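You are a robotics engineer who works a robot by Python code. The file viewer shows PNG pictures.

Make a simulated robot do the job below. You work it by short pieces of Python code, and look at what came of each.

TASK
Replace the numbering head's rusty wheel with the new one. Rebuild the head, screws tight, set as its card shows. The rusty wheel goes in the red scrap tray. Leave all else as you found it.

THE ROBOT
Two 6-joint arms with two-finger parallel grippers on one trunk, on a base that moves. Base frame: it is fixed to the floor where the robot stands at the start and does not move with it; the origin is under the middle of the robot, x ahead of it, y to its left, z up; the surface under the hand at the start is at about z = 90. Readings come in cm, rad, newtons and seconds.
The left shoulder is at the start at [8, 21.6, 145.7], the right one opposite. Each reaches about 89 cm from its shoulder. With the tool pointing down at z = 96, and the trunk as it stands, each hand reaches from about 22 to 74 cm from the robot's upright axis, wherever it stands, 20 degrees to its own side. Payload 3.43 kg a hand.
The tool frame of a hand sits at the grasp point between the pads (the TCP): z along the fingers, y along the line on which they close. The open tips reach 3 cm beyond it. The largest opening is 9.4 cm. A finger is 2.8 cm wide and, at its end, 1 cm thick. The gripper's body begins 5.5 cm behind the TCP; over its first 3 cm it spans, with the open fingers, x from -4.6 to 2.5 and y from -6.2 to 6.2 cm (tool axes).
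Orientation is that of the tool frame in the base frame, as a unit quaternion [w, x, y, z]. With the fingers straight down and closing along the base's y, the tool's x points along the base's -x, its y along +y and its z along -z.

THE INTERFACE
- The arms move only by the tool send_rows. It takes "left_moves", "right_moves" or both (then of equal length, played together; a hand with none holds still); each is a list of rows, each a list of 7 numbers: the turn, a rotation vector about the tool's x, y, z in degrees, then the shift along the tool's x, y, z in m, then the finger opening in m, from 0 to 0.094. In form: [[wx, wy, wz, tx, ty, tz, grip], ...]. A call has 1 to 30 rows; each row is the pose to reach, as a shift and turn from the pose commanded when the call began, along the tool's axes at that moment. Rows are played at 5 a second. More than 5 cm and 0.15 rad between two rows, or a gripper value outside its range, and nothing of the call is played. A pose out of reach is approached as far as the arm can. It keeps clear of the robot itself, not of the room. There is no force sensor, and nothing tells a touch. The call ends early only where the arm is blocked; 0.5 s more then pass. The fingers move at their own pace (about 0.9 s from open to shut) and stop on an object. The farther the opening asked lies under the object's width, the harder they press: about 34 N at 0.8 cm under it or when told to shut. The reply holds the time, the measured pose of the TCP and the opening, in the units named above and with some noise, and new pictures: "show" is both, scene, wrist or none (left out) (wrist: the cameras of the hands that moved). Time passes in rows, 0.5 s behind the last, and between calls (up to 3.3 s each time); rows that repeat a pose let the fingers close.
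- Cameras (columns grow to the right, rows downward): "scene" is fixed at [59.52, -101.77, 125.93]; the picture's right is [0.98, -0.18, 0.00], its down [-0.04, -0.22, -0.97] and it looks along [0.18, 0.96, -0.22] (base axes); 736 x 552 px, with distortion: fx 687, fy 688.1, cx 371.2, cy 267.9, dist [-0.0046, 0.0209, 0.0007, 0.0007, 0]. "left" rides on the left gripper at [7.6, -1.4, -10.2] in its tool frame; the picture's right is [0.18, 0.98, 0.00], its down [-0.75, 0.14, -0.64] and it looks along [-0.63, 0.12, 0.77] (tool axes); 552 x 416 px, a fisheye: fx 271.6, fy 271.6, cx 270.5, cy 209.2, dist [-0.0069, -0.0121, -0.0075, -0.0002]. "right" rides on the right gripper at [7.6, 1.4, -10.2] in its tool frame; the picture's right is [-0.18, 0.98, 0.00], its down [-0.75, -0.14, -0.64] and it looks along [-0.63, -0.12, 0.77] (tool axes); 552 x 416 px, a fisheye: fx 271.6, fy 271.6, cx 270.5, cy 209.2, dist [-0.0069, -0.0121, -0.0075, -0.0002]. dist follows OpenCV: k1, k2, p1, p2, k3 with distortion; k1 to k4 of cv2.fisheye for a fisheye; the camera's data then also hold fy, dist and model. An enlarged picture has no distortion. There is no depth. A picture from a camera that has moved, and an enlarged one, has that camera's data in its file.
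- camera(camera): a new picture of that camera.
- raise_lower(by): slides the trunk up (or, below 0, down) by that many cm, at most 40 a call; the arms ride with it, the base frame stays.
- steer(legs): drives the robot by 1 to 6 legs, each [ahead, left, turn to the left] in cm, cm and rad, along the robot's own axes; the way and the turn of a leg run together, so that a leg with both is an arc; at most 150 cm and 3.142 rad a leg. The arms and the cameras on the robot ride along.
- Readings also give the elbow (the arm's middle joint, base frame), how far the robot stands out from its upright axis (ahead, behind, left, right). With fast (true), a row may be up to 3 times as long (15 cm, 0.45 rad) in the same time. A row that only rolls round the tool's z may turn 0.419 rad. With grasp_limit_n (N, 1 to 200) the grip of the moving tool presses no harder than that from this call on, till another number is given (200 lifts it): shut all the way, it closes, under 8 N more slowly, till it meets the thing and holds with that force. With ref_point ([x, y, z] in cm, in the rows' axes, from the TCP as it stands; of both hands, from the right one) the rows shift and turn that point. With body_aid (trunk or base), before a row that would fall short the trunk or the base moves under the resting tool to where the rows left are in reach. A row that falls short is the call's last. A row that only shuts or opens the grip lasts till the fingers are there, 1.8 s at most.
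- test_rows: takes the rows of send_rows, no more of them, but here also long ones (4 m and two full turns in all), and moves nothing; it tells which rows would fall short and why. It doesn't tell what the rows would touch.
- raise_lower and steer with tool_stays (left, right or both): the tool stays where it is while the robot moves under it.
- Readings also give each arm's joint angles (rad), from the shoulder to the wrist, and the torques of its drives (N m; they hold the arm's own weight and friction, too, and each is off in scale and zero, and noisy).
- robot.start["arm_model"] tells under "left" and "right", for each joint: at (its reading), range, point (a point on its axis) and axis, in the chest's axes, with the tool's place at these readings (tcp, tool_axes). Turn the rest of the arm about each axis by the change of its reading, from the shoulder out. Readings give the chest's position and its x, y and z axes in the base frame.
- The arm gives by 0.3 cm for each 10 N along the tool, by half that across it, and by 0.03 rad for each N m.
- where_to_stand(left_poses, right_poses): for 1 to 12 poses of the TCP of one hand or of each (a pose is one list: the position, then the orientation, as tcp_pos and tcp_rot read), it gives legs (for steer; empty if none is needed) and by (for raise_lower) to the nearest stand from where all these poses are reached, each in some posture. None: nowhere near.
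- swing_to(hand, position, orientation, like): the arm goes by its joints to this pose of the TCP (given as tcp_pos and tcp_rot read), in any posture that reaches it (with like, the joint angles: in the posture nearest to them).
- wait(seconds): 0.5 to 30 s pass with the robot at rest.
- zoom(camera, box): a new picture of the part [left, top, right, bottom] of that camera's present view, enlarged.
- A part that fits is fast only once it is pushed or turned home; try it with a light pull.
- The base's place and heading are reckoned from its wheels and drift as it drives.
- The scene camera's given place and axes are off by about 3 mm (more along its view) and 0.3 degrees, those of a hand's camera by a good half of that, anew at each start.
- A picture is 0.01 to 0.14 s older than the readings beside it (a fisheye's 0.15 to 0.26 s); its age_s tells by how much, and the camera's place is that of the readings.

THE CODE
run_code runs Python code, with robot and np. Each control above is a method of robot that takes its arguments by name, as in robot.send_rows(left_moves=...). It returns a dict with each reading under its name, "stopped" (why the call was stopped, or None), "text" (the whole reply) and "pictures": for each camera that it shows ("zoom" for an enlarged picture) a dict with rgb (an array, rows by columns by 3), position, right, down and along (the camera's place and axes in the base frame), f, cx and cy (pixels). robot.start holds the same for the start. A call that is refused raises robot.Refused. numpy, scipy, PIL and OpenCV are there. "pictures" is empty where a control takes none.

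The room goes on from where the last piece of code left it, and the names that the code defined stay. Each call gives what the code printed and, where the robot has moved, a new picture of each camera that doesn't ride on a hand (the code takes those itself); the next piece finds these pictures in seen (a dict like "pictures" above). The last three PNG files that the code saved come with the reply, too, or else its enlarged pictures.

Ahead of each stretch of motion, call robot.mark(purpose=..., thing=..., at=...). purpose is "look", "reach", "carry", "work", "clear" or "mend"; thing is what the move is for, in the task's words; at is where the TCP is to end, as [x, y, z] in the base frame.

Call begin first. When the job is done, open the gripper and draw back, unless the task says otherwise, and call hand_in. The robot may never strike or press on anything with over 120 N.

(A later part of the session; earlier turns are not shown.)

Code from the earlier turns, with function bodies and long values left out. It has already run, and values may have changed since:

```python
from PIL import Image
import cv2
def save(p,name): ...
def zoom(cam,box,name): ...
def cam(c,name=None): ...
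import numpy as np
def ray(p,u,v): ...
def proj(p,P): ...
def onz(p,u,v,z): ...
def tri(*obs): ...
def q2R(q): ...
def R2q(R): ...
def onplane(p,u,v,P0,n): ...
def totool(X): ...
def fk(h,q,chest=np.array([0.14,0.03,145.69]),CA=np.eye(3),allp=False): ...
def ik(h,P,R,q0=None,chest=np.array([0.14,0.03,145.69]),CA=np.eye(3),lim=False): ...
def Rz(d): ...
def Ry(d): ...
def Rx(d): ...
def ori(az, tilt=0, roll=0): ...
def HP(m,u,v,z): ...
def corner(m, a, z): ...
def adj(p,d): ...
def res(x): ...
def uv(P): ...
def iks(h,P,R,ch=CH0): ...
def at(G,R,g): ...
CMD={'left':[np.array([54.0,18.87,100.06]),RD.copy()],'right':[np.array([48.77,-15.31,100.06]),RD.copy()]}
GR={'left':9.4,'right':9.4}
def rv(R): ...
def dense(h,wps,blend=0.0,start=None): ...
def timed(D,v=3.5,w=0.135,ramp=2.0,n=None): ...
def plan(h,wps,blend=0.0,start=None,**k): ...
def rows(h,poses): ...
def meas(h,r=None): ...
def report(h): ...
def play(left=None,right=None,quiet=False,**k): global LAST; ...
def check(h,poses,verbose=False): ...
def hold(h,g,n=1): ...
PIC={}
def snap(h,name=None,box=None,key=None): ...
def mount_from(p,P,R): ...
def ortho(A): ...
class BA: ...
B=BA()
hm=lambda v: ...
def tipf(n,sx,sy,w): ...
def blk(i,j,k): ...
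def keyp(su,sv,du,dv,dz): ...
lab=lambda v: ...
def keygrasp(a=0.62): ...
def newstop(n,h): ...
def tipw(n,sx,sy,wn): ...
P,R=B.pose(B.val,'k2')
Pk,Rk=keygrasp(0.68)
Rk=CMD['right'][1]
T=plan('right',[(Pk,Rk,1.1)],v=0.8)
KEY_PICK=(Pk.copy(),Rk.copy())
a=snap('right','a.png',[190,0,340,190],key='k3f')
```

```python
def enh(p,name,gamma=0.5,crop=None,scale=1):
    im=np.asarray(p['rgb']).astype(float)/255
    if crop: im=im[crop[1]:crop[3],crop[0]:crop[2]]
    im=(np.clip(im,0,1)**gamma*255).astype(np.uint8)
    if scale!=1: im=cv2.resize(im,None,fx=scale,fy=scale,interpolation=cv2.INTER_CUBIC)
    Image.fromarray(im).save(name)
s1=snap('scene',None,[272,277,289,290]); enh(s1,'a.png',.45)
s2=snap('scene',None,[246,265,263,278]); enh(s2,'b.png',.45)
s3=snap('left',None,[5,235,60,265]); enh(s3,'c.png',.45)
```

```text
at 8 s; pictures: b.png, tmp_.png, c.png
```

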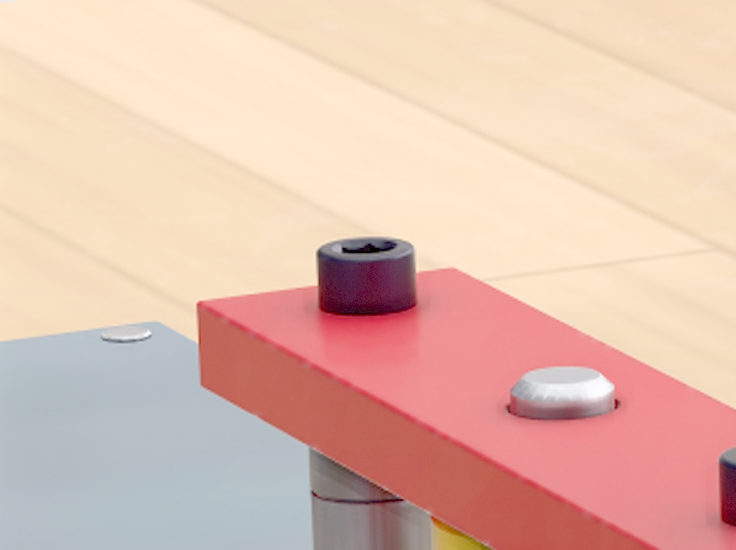

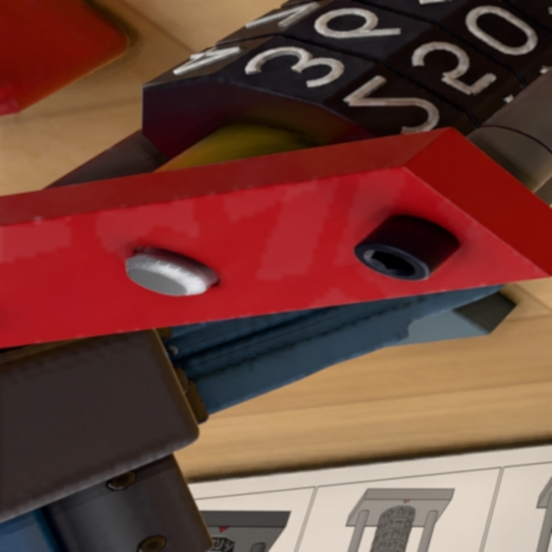

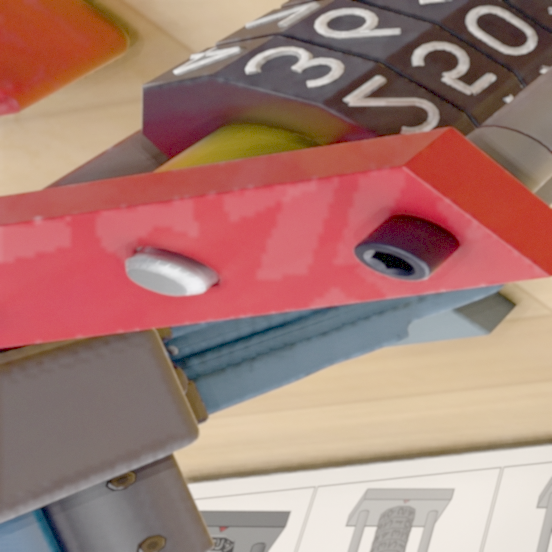

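```python
def zoomq(c,box):
    p=dict(robot.zoom(camera=c,box=[int(round(b)) for b in box])['pictures']['zoom']); return p
def rect(p,C,half=0.7,n=360,gamma=0.5,ax=None):
    t=np.linspace(half,-half,n); ex,ey=ax if ax is not None else (np.array([1.,0,0]),np.array([0,1.,0]))
    X=np.array(C)[None,None]+t[:,None,None]*ex+t[None,:,None]*ey
    uvp=proj(p,X).astype(np.float32)
    im=cv2.remap(np.asarray(p['rgb']).astype(np.uint8),uvp[...,0],uvp[...,1],cv2.INTER_CUBIC)
    return ((im/255.)**gamma*255).astype(np.uint8)
m=hm(B.val)
SL=HP(m,0,m['sp'],m['zb']+m['sh']);SR=HP(m,0,-m['sp'],m['zb']+m['sh']); print(SL,SR)
s4=zoomq('left',[0,235,25,262])
ims=[rect(B.camof(B.val,s2,'scene'),SL),rect(B.camof(B.val,s3,'L0'),SL),rect(B.camof(B.val,s1,'scene'),SR),rect(B.camof(B.val,s4,'L0'),SR)]
Image.fromarray(np.vstack([np.hstack(ims[:2]),np.hstack(ims[2:])])).save('a.png')
```

```text
[ 60.391   3.363 101.442] [ 63.914  -5.787 101.442]
at 8 s; pictures: a.png
```

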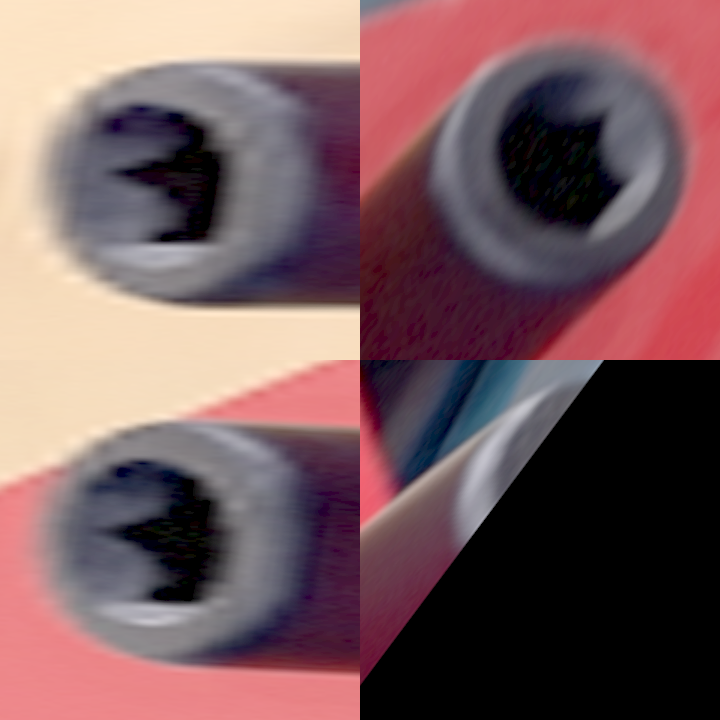

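```python
P,R=KEY_PICK
KB=R.T@(keyp(0,0,0,0,0)(B.val)-P); KT=R.T@(keyp(1,0,0,0,0)(B.val)-P); print(KB,KT)
Ru=ori(-9,60,90)
Ph=at(SR+[0,0,1.2],Ru,KT); print(Ph)
T=plan('right',[(P+[0,0,4],R),([69.5,-16,106],ori(12,38,-45)),([64,-16,110],ori(0,52,45)),(Ph+[0,0,2],Ru),(Ph,Ru)],blend=1.2)
check('right',T)
for P_,R_,g in T: print(P_,'tip',P_+R_@KT,'cam',P_+R_@np.array([8.6,1.4,-10]))
```

```text
[7.465 0.021 2.175] [ 7.475 -2.788  3.797]
[ 60.874 -12.874 106.955]
check right 30 rows; margin 0.591 err 0.0 max dq 0.18 end q [-0.313  0.066  0.     1.855 -0.491 -0.984  2.108]
[ 75.146 -11.253  94.481] tip [ 81.924 -16.595  92.587] cam [ 72.567 -21.544 102.441]
[ 75.067 -11.319  97.071] tip [ 81.783 -16.726  95.142] cam [ 72.37  -21.631 104.964]
[ 74.294 -11.969  98.881] tip [ 80.37  -17.96   96.589] cam [ 70.433 -22.394 106.115]
[ 73.494 -12.642 100.07 ] tip [ 78.844 -19.133  97.366] cam [ 68.426 -23.002 106.62 ]
[ 72.694 -13.315 101.258] tip [ 77.266 -20.19   98.113] cam [ 66.436 -23.425 107.136]
[ 71.893 -13.988 102.447] tip [ 75.65  -21.125  98.839] cam [ 64.486 -23.669 107.673]
[ 71.093 -14.661 103.635] tip [ 74.012 -21.933  99.553] cam [ 62.595 -23.742 108.245]
[ 70.293 -15.333 104.823] tip [ 72.365 -22.611 100.261] cam [ 60.784 -23.652 108.861]
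[ 69.547 -15.907 105.882] tip [ 70.8   -23.04  100.821] cam [ 59.138 -23.351 109.369]
[ 69.072 -16.    106.311] tip [ 69.639 -22.767 100.659] cam [ 57.928 -22.612 109.144]
[ 68.649 -16.    106.619] tip [ 68.6   -22.267 100.39 ] cam [ 56.877 -21.692 108.839]
[ 68.227 -16.    106.926] tip [ 67.621 -21.658 100.167] cam [ 55.926 -20.663 108.617]
[ 67.805 -16.    107.233] tip [ 66.709 -20.954  99.999] cam [ 55.085 -19.544 108.487]
[ 67.382 -16.    107.54 ] tip [ 65.875 -20.165  99.895] cam [ 54.362 -18.355 108.458]
[ 66.96  -16.    107.847] tip [ 65.126 -19.305  99.861] cam [ 53.761 -17.117 108.534]
[ 66.538 -16.    108.155] tip [ 64.466 -18.391  99.905] cam [ 53.287 -15.852 108.721]
[ 66.115 -16.    108.462] tip [ 63.902 -17.438 100.03 ] cam [ 52.94  -14.582 109.02 ]
[ 65.693 -16.    108.769] tip [ 63.434 -16.463 100.239] cam [ 52.718 -13.331 109.432]
[ 65.271 -16.    109.076] tip [ 63.064 -15.484 100.536] cam [ 52.618 -12.119 109.954]
[ 64.848 -16.    109.383] tip [ 62.791 -14.518 100.919] cam [ 52.634 -10.97  110.583]
[ 64.426 -16.    109.69 ] tip [ 62.613 -13.582 101.388] cam [ 52.759  -9.902 111.314]
[ 63.996 -15.934 109.933] tip [ 62.537 -12.619 101.874] cam [ 52.96   -8.889 112.048]
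[ 63.535 -15.535 109.844] tip [ 62.605 -11.358 102.114] cam [ 53.11   -7.746 112.407]
[ 63.068 -15.068 109.688] tip [ 62.749 -10.111 102.381] cam [ 53.281  -6.657 112.752]
[ 62.601 -14.601 109.532] tip [ 62.945  -8.966 102.735] cam [ 53.488  -5.677 113.17 ]
[ 62.133 -14.134 109.376] tip [ 63.18   -7.934 103.168] cam [ 53.718  -4.816 113.651]
[ 61.666 -13.667 109.22 ] tip [ 63.443  -7.025 103.669] cam [ 53.959  -4.081 114.183]
[ 61.199 -13.199 109.051] tip [ 63.72   -6.248 104.215] cam [ 54.198  -3.477 114.741]
[ 60.892 -12.893 107.819] tip [ 63.903  -5.812 103.476] cam [ 54.348  -3.153 114.002]
[ 60.874 -12.874 106.955] tip [ 63.914  -5.787 102.642] cam [ 54.357  -3.135 113.167]
at 8 s; pictures: none, as the robot has not moved
```

```python
T=plan('right',[(P+[0,0,4],R),([69.5,-16,106.5],ori(12,38,-45)),([64,-16,111],ori(0,52,45)),(Ph+[0,0,2],Ru),(Ph,Ru)],blend=1.2,w=0.145)
check('right',T)
robot.mark(purpose='carry',thing='hex key to the right screw',at=[float(x) for x in Ph])
play(right=T[:15]); play(right=T[15:]+[T[-1]])
newstop('k4','right')
p=snap('right','a.png',key='k4')
c=B.camof(B.val,p,'k4'); print(proj(c,SR),proj(c,Ph+Ru@KT))
u0,v0=proj(c,SR+[0,0,1])
a=snap('right',None,[int(u0-45),int(max(0,v0-45)),int(u0+45),int(max(0,v0-45)+90)],key='k4z'); enh(a,'b.png',.7)
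b=snap('scene','c.png',[240,245,320,305],key='k4s')
```

```text
check right 28 rows; margin 0.591 err 0.0 max dq 0.2 end q [-0.313  0.066  0.     1.855 -0.491 -0.984  2.108]
right t 11.3 cmd [ 66.513 -16.    108.944] err [ 0.017 -0.1   -0.174] rot(deg,base) [-0.073 -0.09  -0.128] w 0.41 q [-0.073, 0.279, 0.0, 1.752, 0.065, -1.206, 0.026] tau [-0.8, 15.63, 0.55, 8.13, 0.19, 1.11, -0.05] chest 145.69
right t 14.5 cmd [ 60.874 -12.874 106.955] err [ 0.086 -0.146 -0.125] rot(deg,base) [-0.011 -0.003  0.096] w 0.41 q [-0.311, 0.063, 0.0, 1.855, -0.485, -0.979, 2.105] tau [-0.55, 11.35, 0.67, 9.02, -0.29, 0.98, -0.05] chest 145.69
[169.383  48.704] [183.972  43.841]
at 14 s; pictures: scene, tmp_.png, b.png, c.png
```

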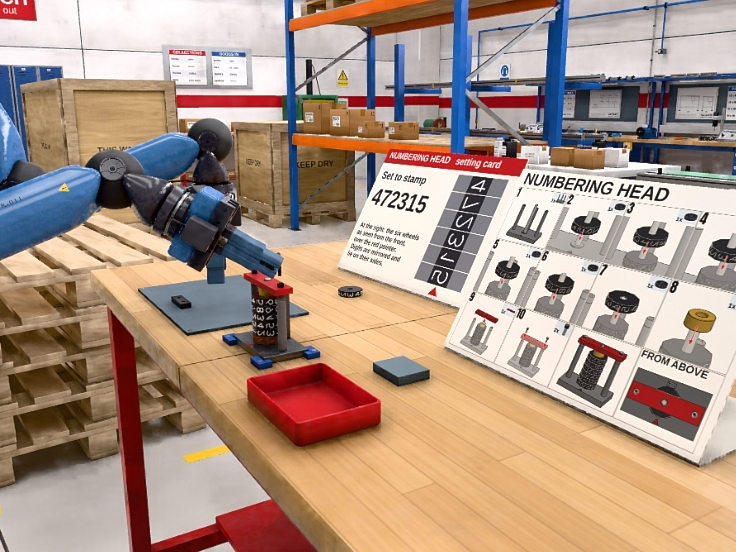

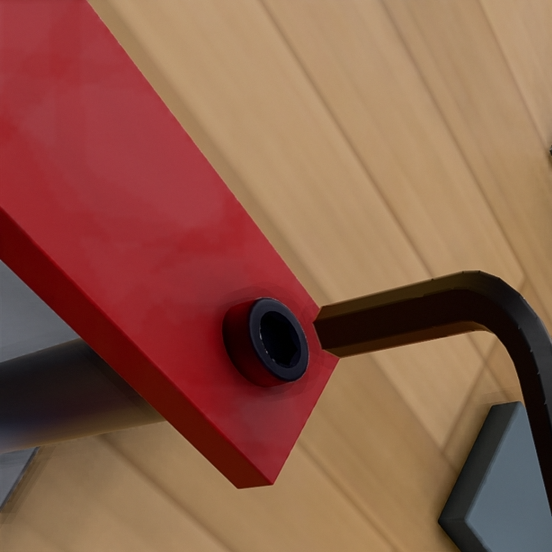

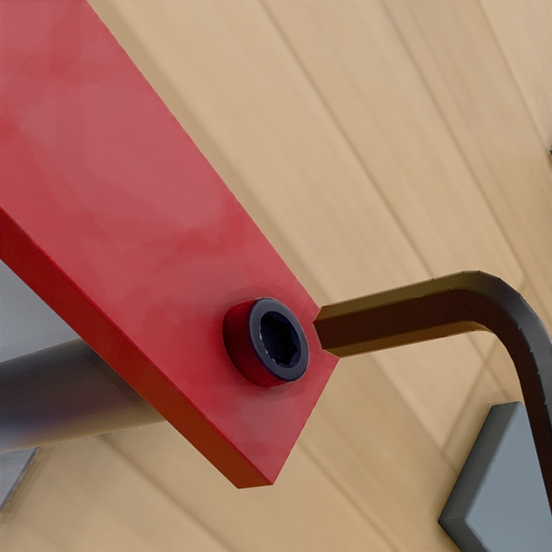

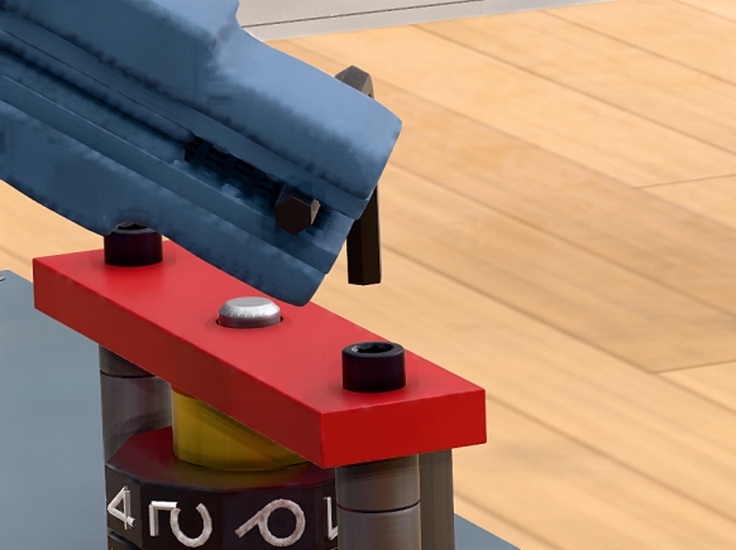

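```python
B.add('kt',KT,0.3)
def tp(n,name):
    def f(v):
        P,R=B.pose(v,n); return P+R@v[name]
    return f
def hf(fn): return lambda v:fn(hm(v))
fSR=hf(lambda m:HP(m,0,-m['sp'],m['zb']+m['sh'])); fSL=hf(lambda m:HP(m,0,m['sp'],m['zb']+m['sh']))
def bridge(i,j,k): return hf(lambda m:HP(m,i*m['bw'],j*m['bl'],m['zb']-k*m['bt']))
a=PIC['k4z'];b=PIC['k4s']
B.see(a,'k4',tp('k4','kt'),(330.5,332),1,'kt');B.see(b,'scene',tp('k4','kt'),(364.5,281.5),1,'kt')
B.see(a,'k4',fSR,(279,339),1,'SR');B.see(b,'scene',fSR,(373,349),1,'SR')
B.see(a,'k4',bridge(-1,-1,0),(274,485),1.5,'br');B.see(a,'k4',bridge(-1,-1,1),(238,489),1.5,'br')
a2=snap('right',None,[120,0,260,110],key='k4y')
a3=zoomq('scene',[262,268,298,295])
B.solve(show=['scene','m_right','head','kt','st_k4'])
def overlay(p,c,curves,name,crop=None,scale=1,gamma=0.7):
    im=((np.asarray(p['rgb'])/255.)**gamma*255).astype(np.uint8)
    x0,y0=(crop[0],crop[1]) if crop else (0,0)
    if crop: im=im[crop[1]:crop[3],crop[0]:crop[2]]
    im=np.ascontiguousarray(cv2.resize(im,None,fx=scale,fy=scale,interpolation=cv2.INTER_CUBIC))
    for X in curves:
        q=(proj(c,np.array(X))-[x0,y0]+.5)*scale-.5
        cv2.polylines(im,[np.round(q*16).astype(np.int32)],False,(0,255,0),1,cv2.LINE_AA,4)
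    if name: Image.fromarray(im).save(name)
    return im
def circ(C,r,n=48,a0=0,R=np.eye(3)):
    t=np.radians(a0)+np.linspace(0,2*np.pi,n+1); return np.array(C)+r*np.c_[np.cos(t),np.sin(t),0*t]@R.T
def keycurves(P,R,kt):
    T_=P+R@kt; ax=R@np.array([0,0.866,-0.5]); ex=R[:,0]; ey=np.cross(ax,ex); F=np.c_[ex,ey,ax]
    h=circ(T_,.289,6,0,F); return [h]+[[x,x+2*ax] for x in h[[0,3,1,2,4,5]]]
v=B.val; P,R=B.pose(v,'k4'); S=fSR(v); print('tip-screw',P+R@v['kt']-S)
cv=[circ(S,.46),circ(S-[0,0,.06],.3,6,21)]+keycurves(P,R,v['kt'])
overlay(a,B.camof(v,a,'k4'),cv,'a.png',[200,240,480,410],3)
overlay(a3,B.camof(v,a3,'scene'),cv,'b.png',[200,0,560,450],2)
```

```text
big 31 scene tip [370. 406.] [-6.252 -0.164]
  big 53 scene key [570. 250.] [ 4.396 -0.982]
scene [-0.067  0.204 -0.203 -0.001  0.     0.002] +- [0.22  0.3   0.181 0.001 0.001 0.002]
m_right [-0.045  0.073 -0.021 -0.012 -0.001  0.002] +- [0.053 0.062 0.088 0.004 0.003 0.002]
head [ 62.158  -1.198  21.046 100.896   5.992   1.383   0.867   4.889   0.588  91.324   6.193   3.522   2.388  98.678   1.182 101.17 ] +- [0.065 0.073 0.147 0.064 0.031 0.008 0.014 0.031 0.013 0.071 0.043 0.021 0.018 0.064 0.005 0.066]
st_k4 [ 0.023 -0.079 -0.092 -0.     0.     0.001] +- [0.046 0.057 0.05  0.002 0.002 0.002]
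kt [ 7.517 -2.8    3.674] +- [0.041 0.029 0.093]
tip-screw [-0.091 -0.045  1.114]
at 14 s; pictures: tmp_.png, a.png, b.png
```

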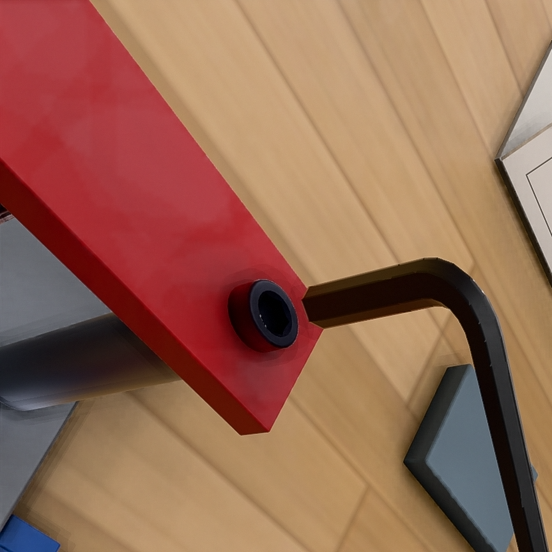

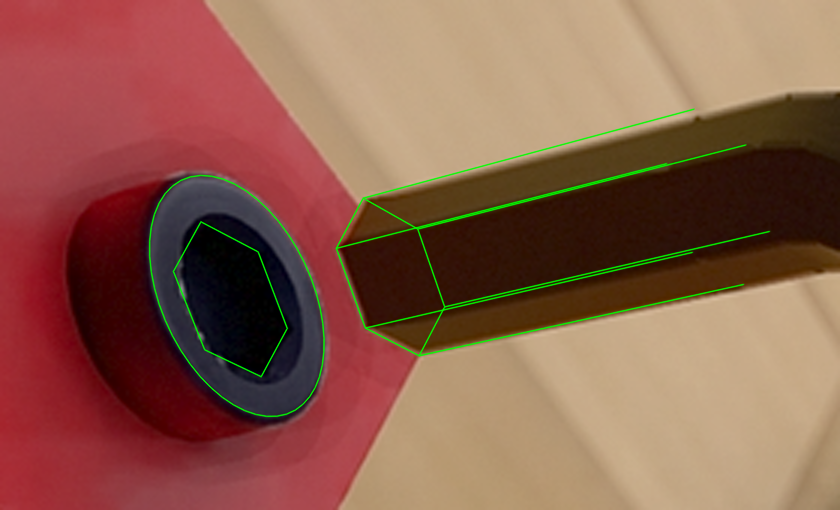

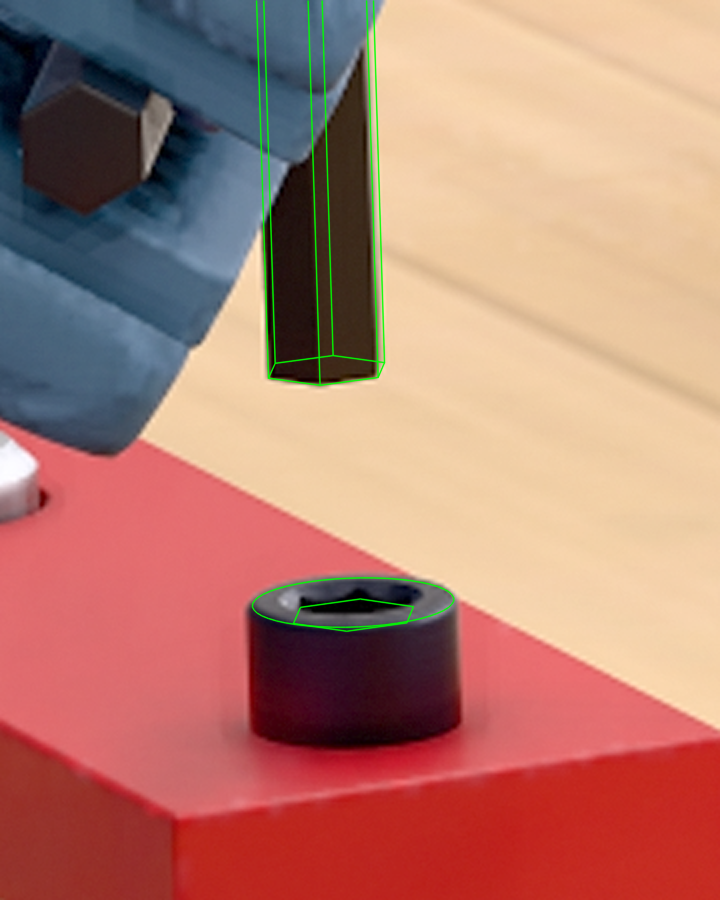

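```python
im1=rect(B.camof(v,a,'k4'),S-[0,0,.04],gamma=.35)
P0,R0_=CMD['right']
Pn=P0+np.array([0.105,0.045,-0.96])
robot.mark(purpose='work',thing='hex key into the right screw',at=[float(x) for x in Pn-[0,0,.45]])
T=plan('right',[(Pn,R0_)],v=0.4)
play(right=T+[T[-1]])
newstop('k5','right')
a=snap('right',None,[155,20,215,80],key='k5z'); b=zoomq('scene',[262,268,298,295]); PIC['k5s']=b
B.val['st_k5']=B.val['st_k4'].copy(); v=B.val
P,R=B.pose(v,'k5'); print(P+R@v['kt']-S)
cv=[circ(S,.46)]+keycurves(P,R,v['kt'])
overlay(a,B.camof(v,a,'k5'),cv,'a.png',[100,140,460,420],2)
overlay(b,B.camof(v,b,'scene'),cv,'b.png',[280,150,480,420],3)
Image.fromarray(im1).save('c.png')
```

```text
right t 15.7 cmd [ 60.979 -12.829 105.995] err [ 0.021 -0.031 -0.185] rot(deg,base) [-0.011 -0.003  0.096] w 0.41 q [-0.312, 0.063, 0.0, 1.827, -0.496, -0.955, 2.121] tau [-0.56, 11.21, 0.76, 8.95, -0.29, 1.04, -0.01] chest 145.69
[ 0.014 -0.     0.154]
at 16 s; pictures: scene, a.png, b.png, c.png
```

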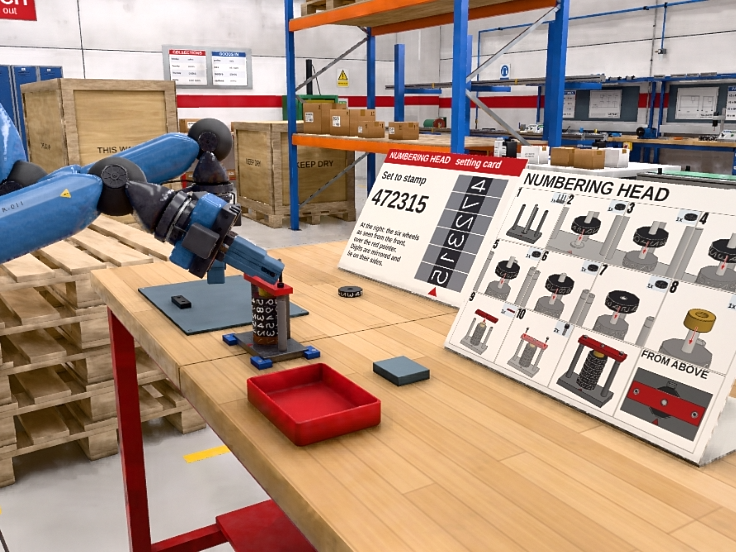

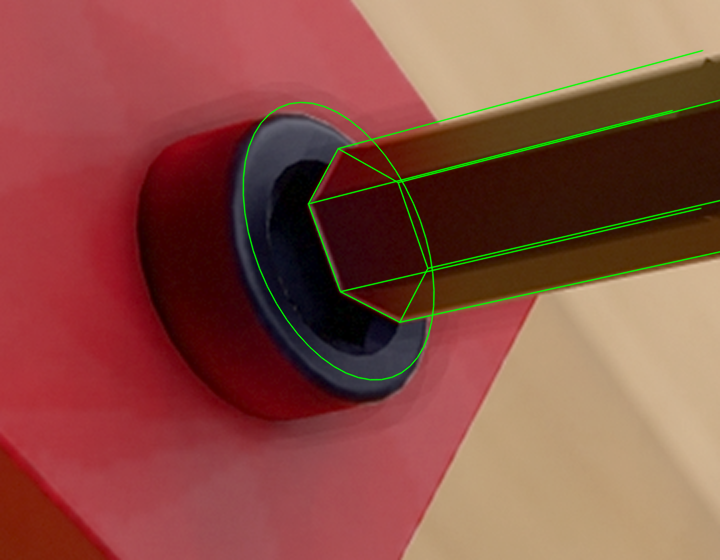

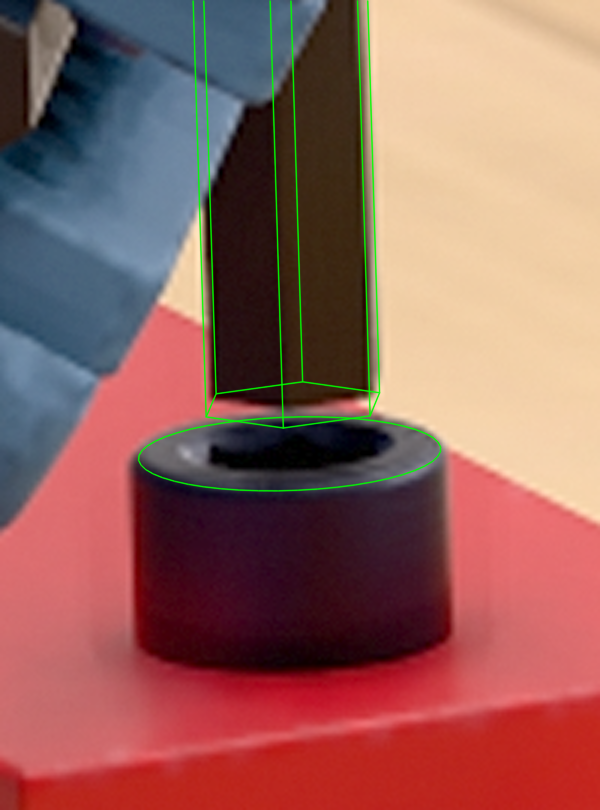

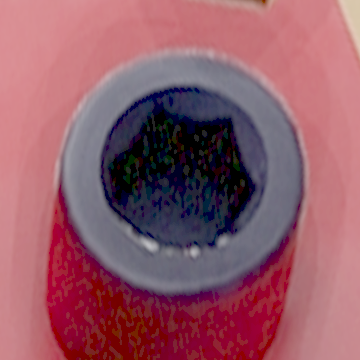

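```python
B.see(PIC['k5z'],'k5',fSR,(265,268.5),1,'SR');B.see(PIC['k5s'],'scene',tp('k5','kt'),(376.7,279.5),1,'kt');B.see(PIC['k5s'],'scene',fSR,(377,301),1,'SR')
B.see(PIC['k5z'],'k5',tp('k5','kt'),(284.3,258),1,'kt')
B.solve(show=['kt','st_k4','st_k5'])
v=B.val;P,R=B.pose(v,'k5');S=fSR(v); e=P+R@v['kt']-S; print(e)
```

```text
big 31 scene tip [370. 406.] [-6.182 -0.189]
  big 53 scene key [570. 250.] [ 4.387 -0.934]
st_k4 [ 0.016 -0.06  -0.108 -0.     0.     0.001] +- [0.037 0.04  0.041 0.002 0.002 0.002]
kt [ 7.516 -2.804  3.68 ] +- [0.039 0.025 0.084]
st_k5 [ 0.023 -0.03  -0.061  0.    -0.     0.001] +- [0.037 0.039 0.042 0.002 0.002 0.002]
[0.024 0.029 0.21 ]
at 16 s; pictures: none, as the robot has not moved
```

```python
P0,R0_=CMD['right']
Pn=P0+np.array([-0.02,-0.04,-0.21-0.36])
T=plan('right',[(P0+[-0.02,-0.04,-0.15],R0_),(Pn,R0_)],v=0.25)
play(right=T+[T[-1]])
newstop('k6','right')
a=snap('right',None,[155,20,215,80],key='k6z'); b=zoomq('scene',[262,268,298,295]); PIC['k6s']=b
B.val['st_k6']=B.val['st_k5'].copy(); v=B.val
P,R=B.pose(v,'k6'); print(P+R@v['kt']-S)
cv=[circ(S,.46)]+keycurves(P,R,v['kt'])
overlay(a,B.camof(v,a,'k6'),cv,'a.png',[100,140,460,420],2)
overlay(b,B.camof(v,b,'scene'),cv,'b.png',[200,50,560,420],2)
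```

```text
right t 17.0 cmd [ 60.959 -12.869 105.425] err [ 0.071 -0.111 -0.075] rot(deg,base) [-0.092  0.003  0.236] w 0.41 q [-0.311, 0.058, 0.0, 1.815, -0.499, -0.937, 2.129] tau [-0.41, 11.73, 0.74, 8.57, -0.4, 0.95, 0.03] chest 145.69
[ 0.004 -0.011 -0.36 ]
at 17 s; pictures: scene, tmp_.png, a.png, b.png
```

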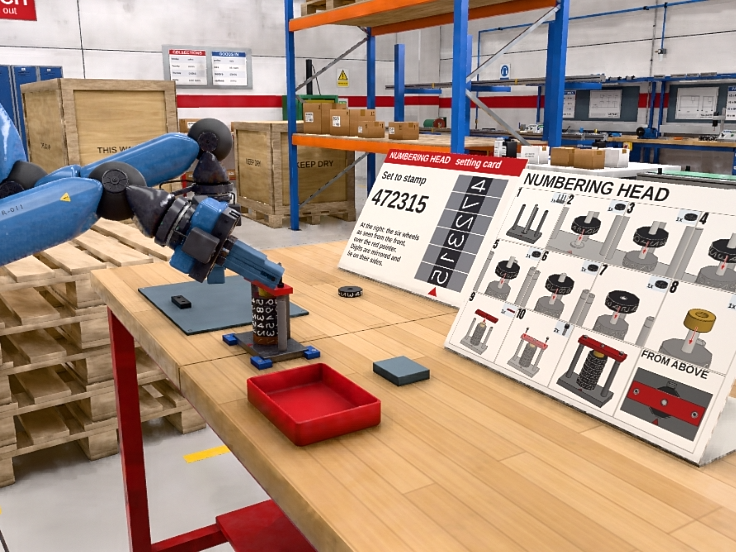

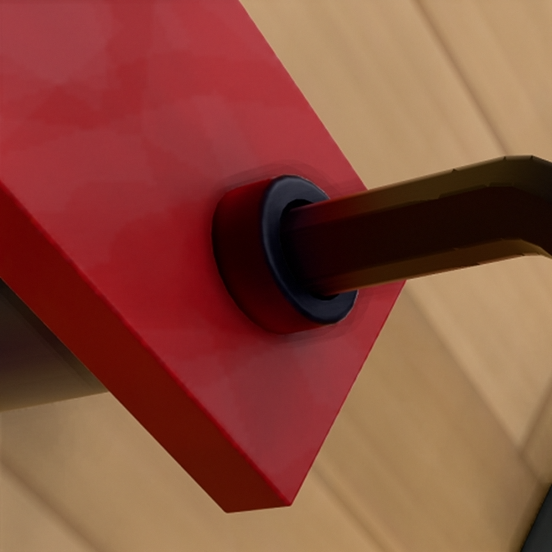

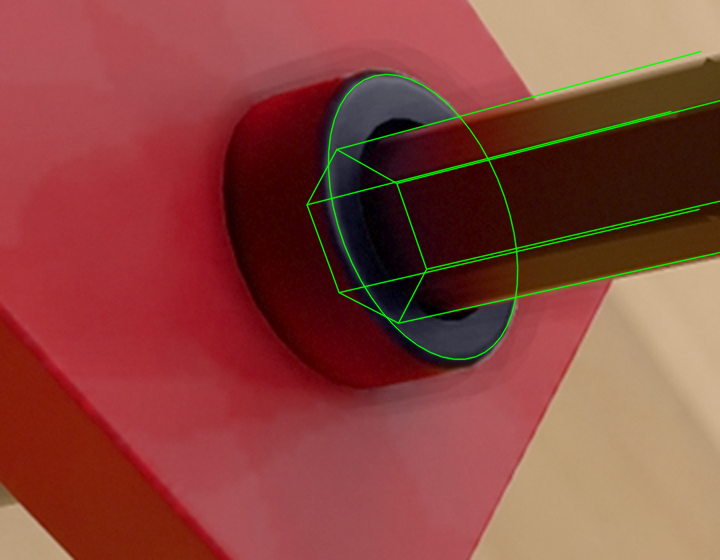

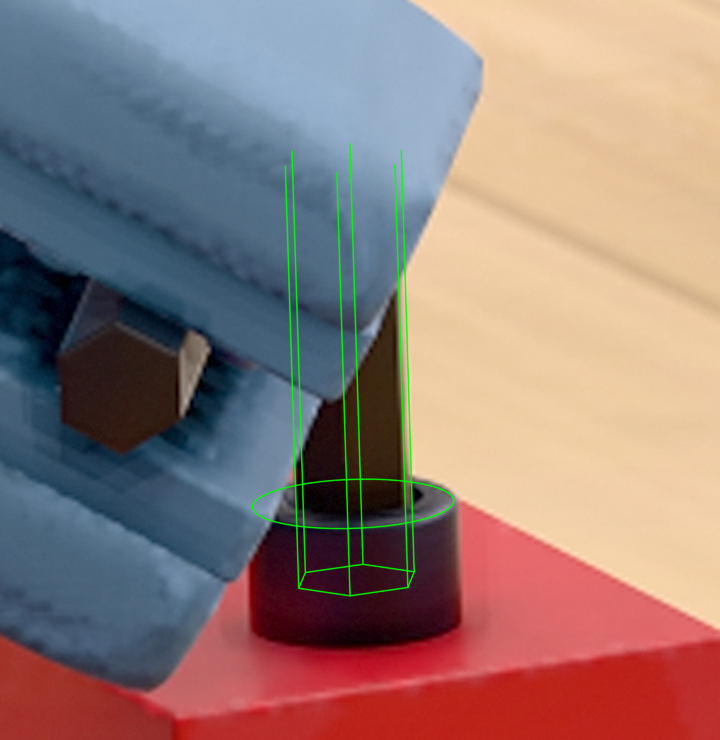

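```python
def arc(h,piv,deg,n,dz=0,g=None,start=None):
    P0,R0=start or CMD[h]; out=[]
    for i in range(1,n+1):
        t=i/n; Q=Rz(deg*t); out.append((piv+Q@(P0-piv)+[0,0,dz*t],Q@R0,GR[h] if g is None else g))
    return out
def wrench(h,tau,q):
    p,r,pts,axs=fk(h,np.array(q),allp=True)
    return p,pts,axs
KT=B.val['kt'].copy()
PIV=CMD['right'][0]+CMD['right'][1]@KT; print(PIV,S)
KEY_IN_R=(CMD['right'][0].copy(),CMD['right'][1].copy())
robot.mark(purpose='work',thing='right screw: loosen with the hex key',at=[float(x) for x in arc('right',PIV,60,1)[0][0]])
T=arc('right',PIV,12,4,dz=-0.05)
play(right=T)
a=snap('right','a.png',[130,0,280,150],key='t1'); b=snap('scene','b.png',[250,255,320,307])
```

```text
[ 63.898  -5.725 101.156] [ 63.913  -5.741 101.457]
right t 18.2 cmd [ 62.509 -13.324 105.375] err [ 0.071 -0.016 -0.015] rot(deg,base) [ 0.363 -0.194  0.108] w 0.41 q [-0.195, 0.065, 0.0, 1.805, -0.166, -0.829, 1.759] tau [-1.29, 10.91, 0.67, 7.89, -0.16, 0.99, -0.05] chest 145.69
at 18 s; pictures: scene, a.png, b.png
```

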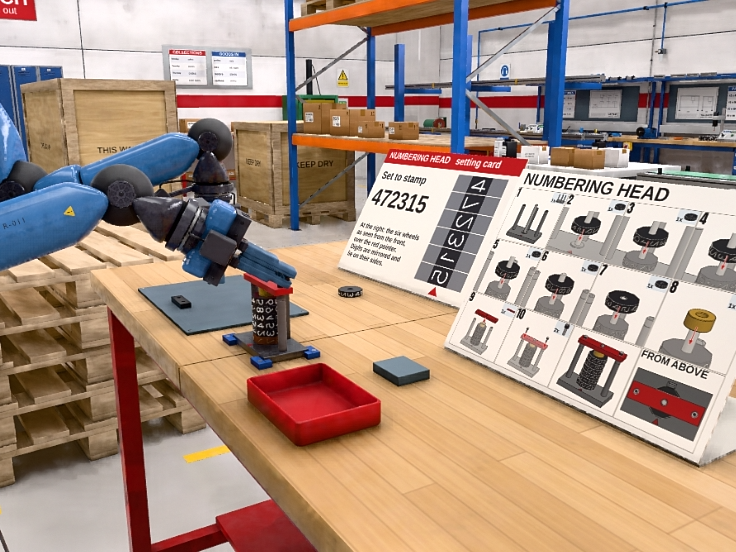

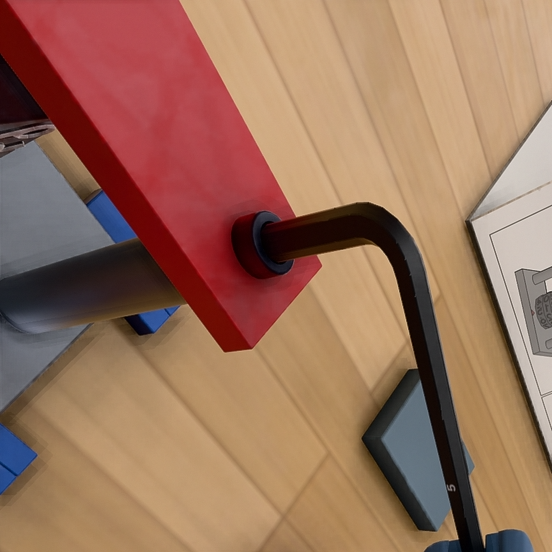

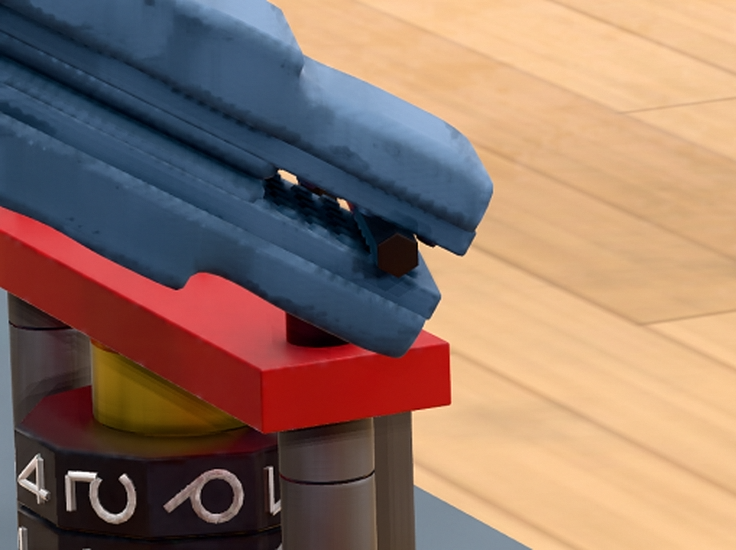

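```python
T=arc('right',PIV,10,3)
play(right=T)
a=snap('right','a.png',[130,0,280,150],key='t2')
def cmp(p1,p2,name):
    g1=cv2.cvtColor(np.asarray(p1['rgb']).astype(np.uint8),cv2.COLOR_RGB2GRAY);g2=cv2.cvtColor(np.asarray(p2['rgb']).astype(np.uint8),cv2.COLOR_RGB2GRAY)
    im=np.dstack([g1,g2,g2]); Image.fromarray(((im/255.)**.6*255).astype(np.uint8)).save(name)
cmp(PIC['t1'],a,'b.png')
```

```text
right t 19.2 cmd [ 63.849 -13.45  105.375] err [ 0.021  0.01  -0.115] rot(deg,base) [ 0.233  0.112 -0.112] w 0.41 q [-0.105, 0.101, 0.0, 1.763, 0.145, -0.826, 1.415] tau [-0.37, 11.21, 0.71, 8.11, 0.2, 0.93, -0.11] chest 145.69
at 19 s; pictures: scene, a.png, b.png
```

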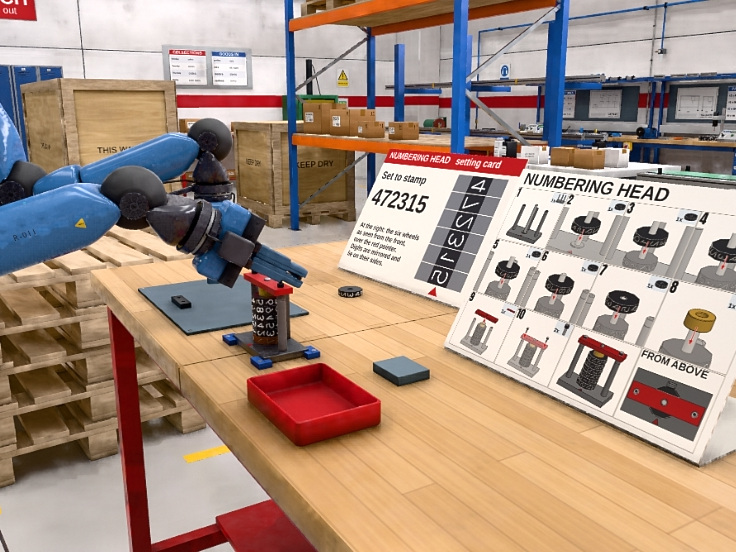

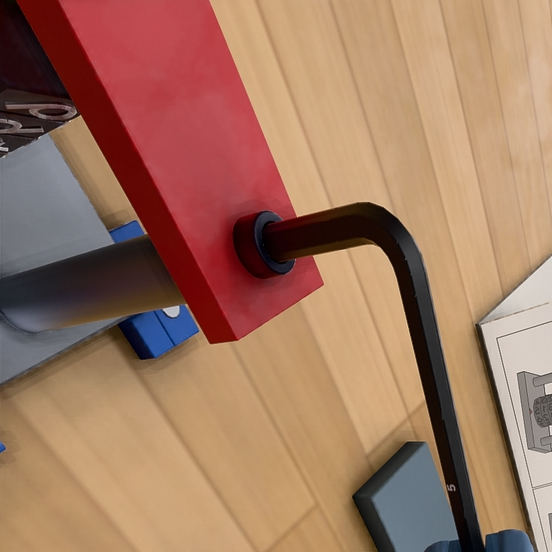

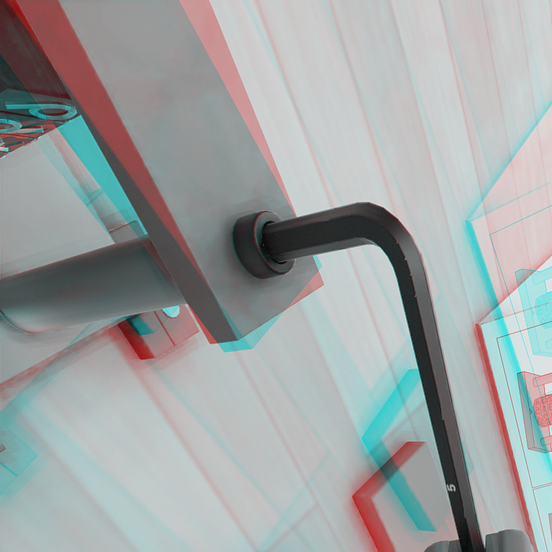

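```python
T=arc('right',PIV,23,5)
check('right',T)
play(right=T)
a=snap('right','a.png',[130,0,280,150],key='t3')
cmp(PIC['t1'],a,'b.png')
c=snap('right',None,[155,20,215,80],key='t3z'); enh(c,'c.png',.4)
```

```text
check right 5 rows; margin 0.833 err 0.0 max dq 0.15 end q [ 0.039  0.259  0.     1.553  0.691 -0.999  0.775]
right t 20.7 cmd [ 66.872 -12.855 105.375] err [-0.062  0.005 -0.035] rot(deg,base) [ 0.166 -0.207 -0.071] w 0.41 q [0.042, 0.257, 0.0, 1.555, 0.696, -0.997, 0.77] tau [-0.27, 14.64, 0.63, 8.96, 0.49, 1.02, 0.0] chest 145.69
at 21 s; pictures: scene, b.png, tmp_.png, c.png
```

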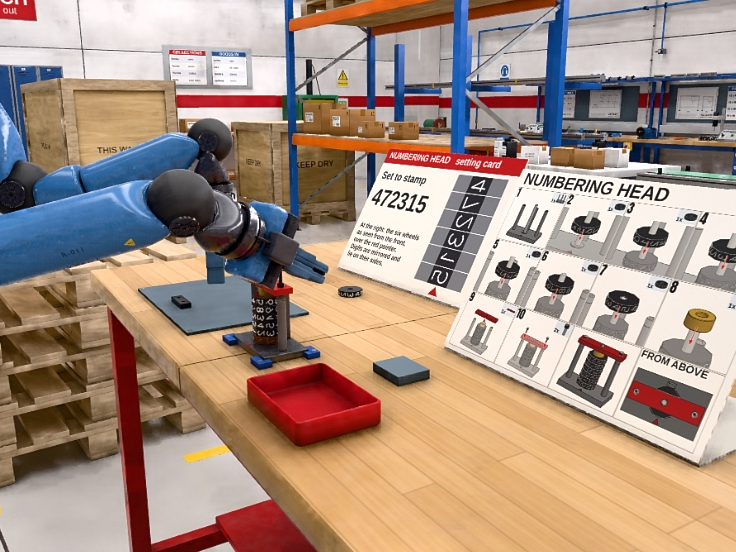

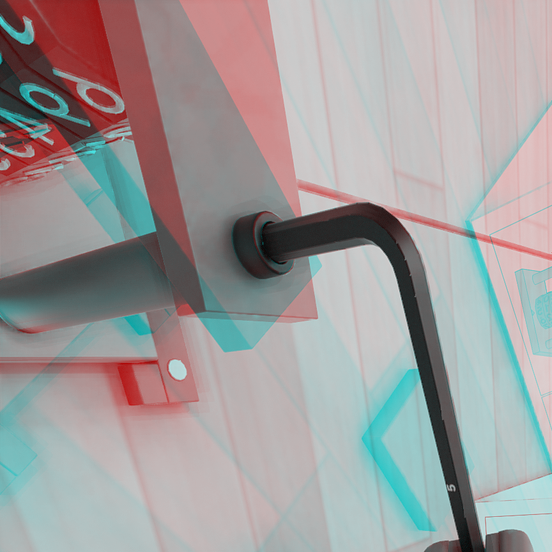

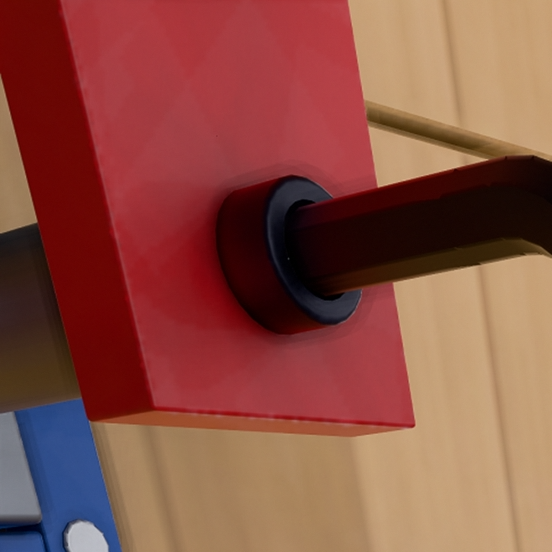

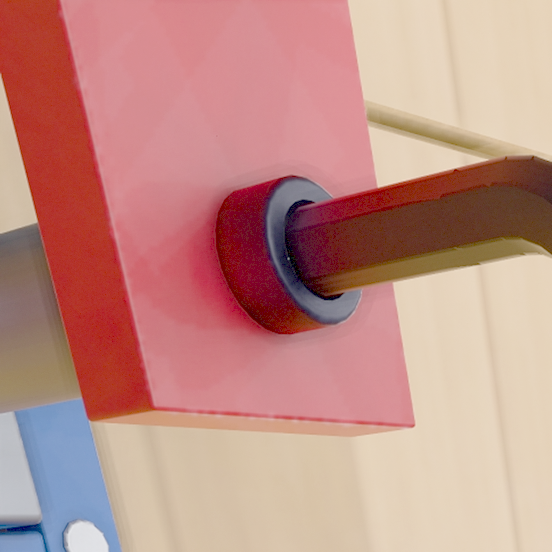

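```python
def snap(h,name=None,box=None,key=None):
    p=zoomq(h,box) if box is not None else dict(robot.camera(camera=h)['pictures'][h])
    if name: save(p,name)
    if h!='scene':
        p['cmd']=(CMD[h][0].copy(),CMD[h][1].copy()); p['meas']=meas(h); p['hand']=h
    if key: PIC[key]=p
    return p
def camnow(p,d=np.zeros(3)):
    return B.camof(B.val,p,'x',pose=(p['cmd'][0]+d,p['cmd'][1]),hand=p['hand'])
P0,R0_=CMD['right']
T=[(PIV+Rz(45*s)@(P0-PIV)+[0,0,.05*s],Rz(45*s)@R0_,0.) for s in (0.07,.21,.36,.51,.66,.81,.94,1)]
check('right',T)
e=T[-1]
T2=plan('right',[(e[0]+[0,0,1.9],e[1])],start=e,v=.9)
play(right=T)
robot.mark(purpose='clear',thing='hex key out of the right screw',at=[float(x) for x in T2[-1][0]])
play(right=T2)
c=snap('right','a.png',[135,15,215,95],key='t4z')
Image.fromarray(rect(camnow(c,np.array([0,0,-.08])),S-[0,0,.0],gamma=.35,half=.9)).save('b.png')
d=snap('scene','c.png',[250,255,320,307])
```

```text
check right 8 rows; margin 0.504 err 0.0 max dq 0.2 end q [ 0.077  0.858  0.     0.539  1.063 -1.415 -0.111]
right t 22.7 cmd [ 71.042  -8.664 105.425] err [ 0.128 -0.026 -0.095] rot(deg,base) [ 0.192  0.225 -0.129] w 0.41 q [0.079, 0.853, 0.0, 0.546, 1.066, -1.415, -0.106] tau [-0.84, 19.89, 0.73, 6.34, 0.59, -0.58, -0.12] chest 145.69
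right t 23.9 cmd [ 71.042  -8.664 107.325] err [ 0.098 -0.036 -0.135] rot(deg,base) [-0.014  0.142 -0.195] w 0.41 q [0.075, 0.826, 0.0, 0.663, 1.052, -1.457, -0.026] tau [-0.38, 22.4, 0.74, 7.99, 1.2, 0.04, 0.01] chest 145.69
at 24 s; pictures: scene, a.png, b.png, c.png
```

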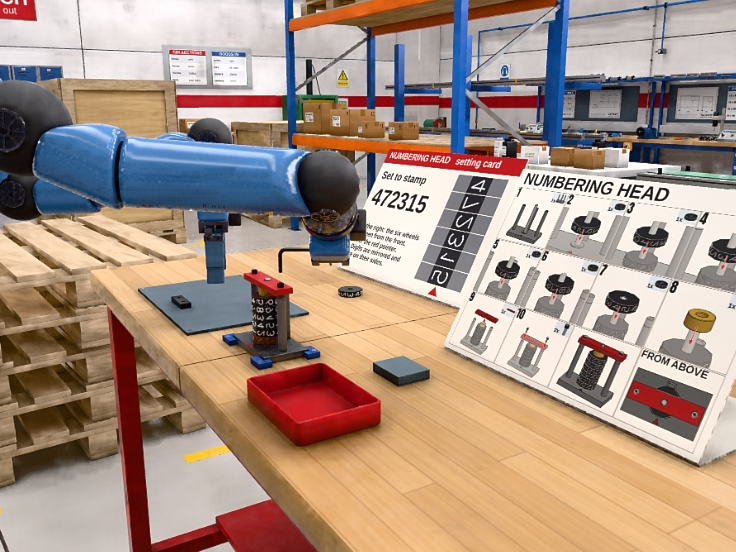

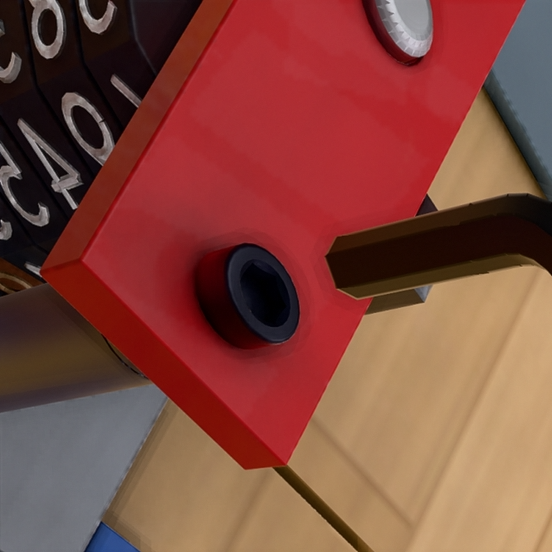

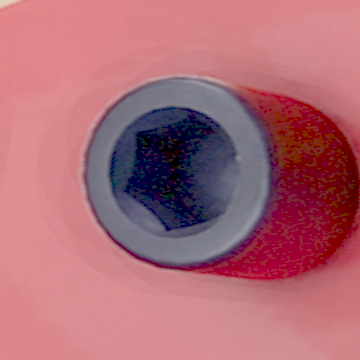

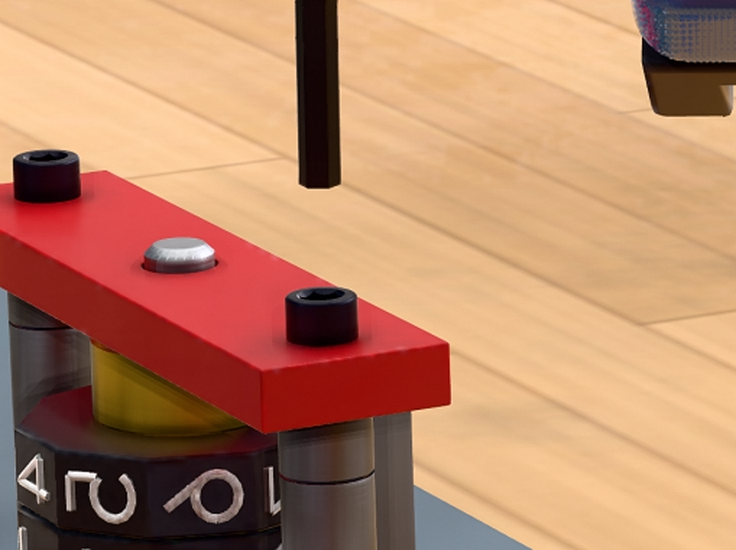

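```python
SL=fSL(B.val); off=np.array([0.02,-0.045,-0.07])
Ph=at(SL+[0,0,.35]-off,Ru,KT)
P0,R0_=CMD['right']; tip0=P0+R0_@KT; tip1=SL+[0,0,1.9]
wp=[]
for s in np.linspace(0,1,7)[1:]:
    Rr_=Rz(-90*s)@R0_; wp.append((at(tip0+(tip1-tip0)*s+[0,0,0.6*np.sin(np.pi*s)],Rr_,KT),Rr_))
T=plan('right',wp+[(Ph,Ru)],blend=.3)
check('right',T)
robot.mark(purpose='carry',thing='hex key to the left screw',at=[float(x) for x in Ph])
play(right=T+[T[-1]])
newstop('k7','right')
a=snap('right',None,[155,20,215,80],key='k7z'); b=snap('scene',None,[236,252,272,279],key='k7s')
B.val['st_k7']=B.val['st_k5'].copy(); v=B.val
P,R=B.pose(v,'k7'); print(P+R@v['kt']-SL)
print(proj(B.camof(v,a,'k7'),SL),proj(B.camof(v,b,'scene'),SL),proj(B.camof(v,b,'scene'),P+R@v['kt']))
cv=[circ(SL,.46)]+keycurves(P,R,v['kt'])
overlay(a,B.camof(v,a,'k7'),cv,'a.png',[100,140,460,420],2)
overlay(b,B.camof(v,b,'scene'),cv,'b.png',[200,100,560,420],2)
Image.fromarray(rect(B.camof(v,a,'k7'),SL,gamma=.35)).save('c.png')
```

```text
check right 14 rows; margin 0.554 err 0.0 max dq 0.27 end q [-0.573  0.083  0.     1.808 -0.706 -1.098  2.362]
right t 27.1 cmd [ 57.441  -3.716 106.145] err [ 0.059 -0.124 -0.245] rot(deg,base) [0.146 0.207 0.182] w 0.41 q [-0.572, 0.084, 0.0, 1.805, -0.703, -1.098, 2.363] tau [-0.24, 12.2, 0.73, 8.82, -0.51, 0.96, -0.03] chest 145.69
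[-0.001  0.018  0.361]
[255.518 268.006] [375.439 342.763] [373.918 307.134]
at 27 s; pictures: scene, a.png, b.png, c.png
```

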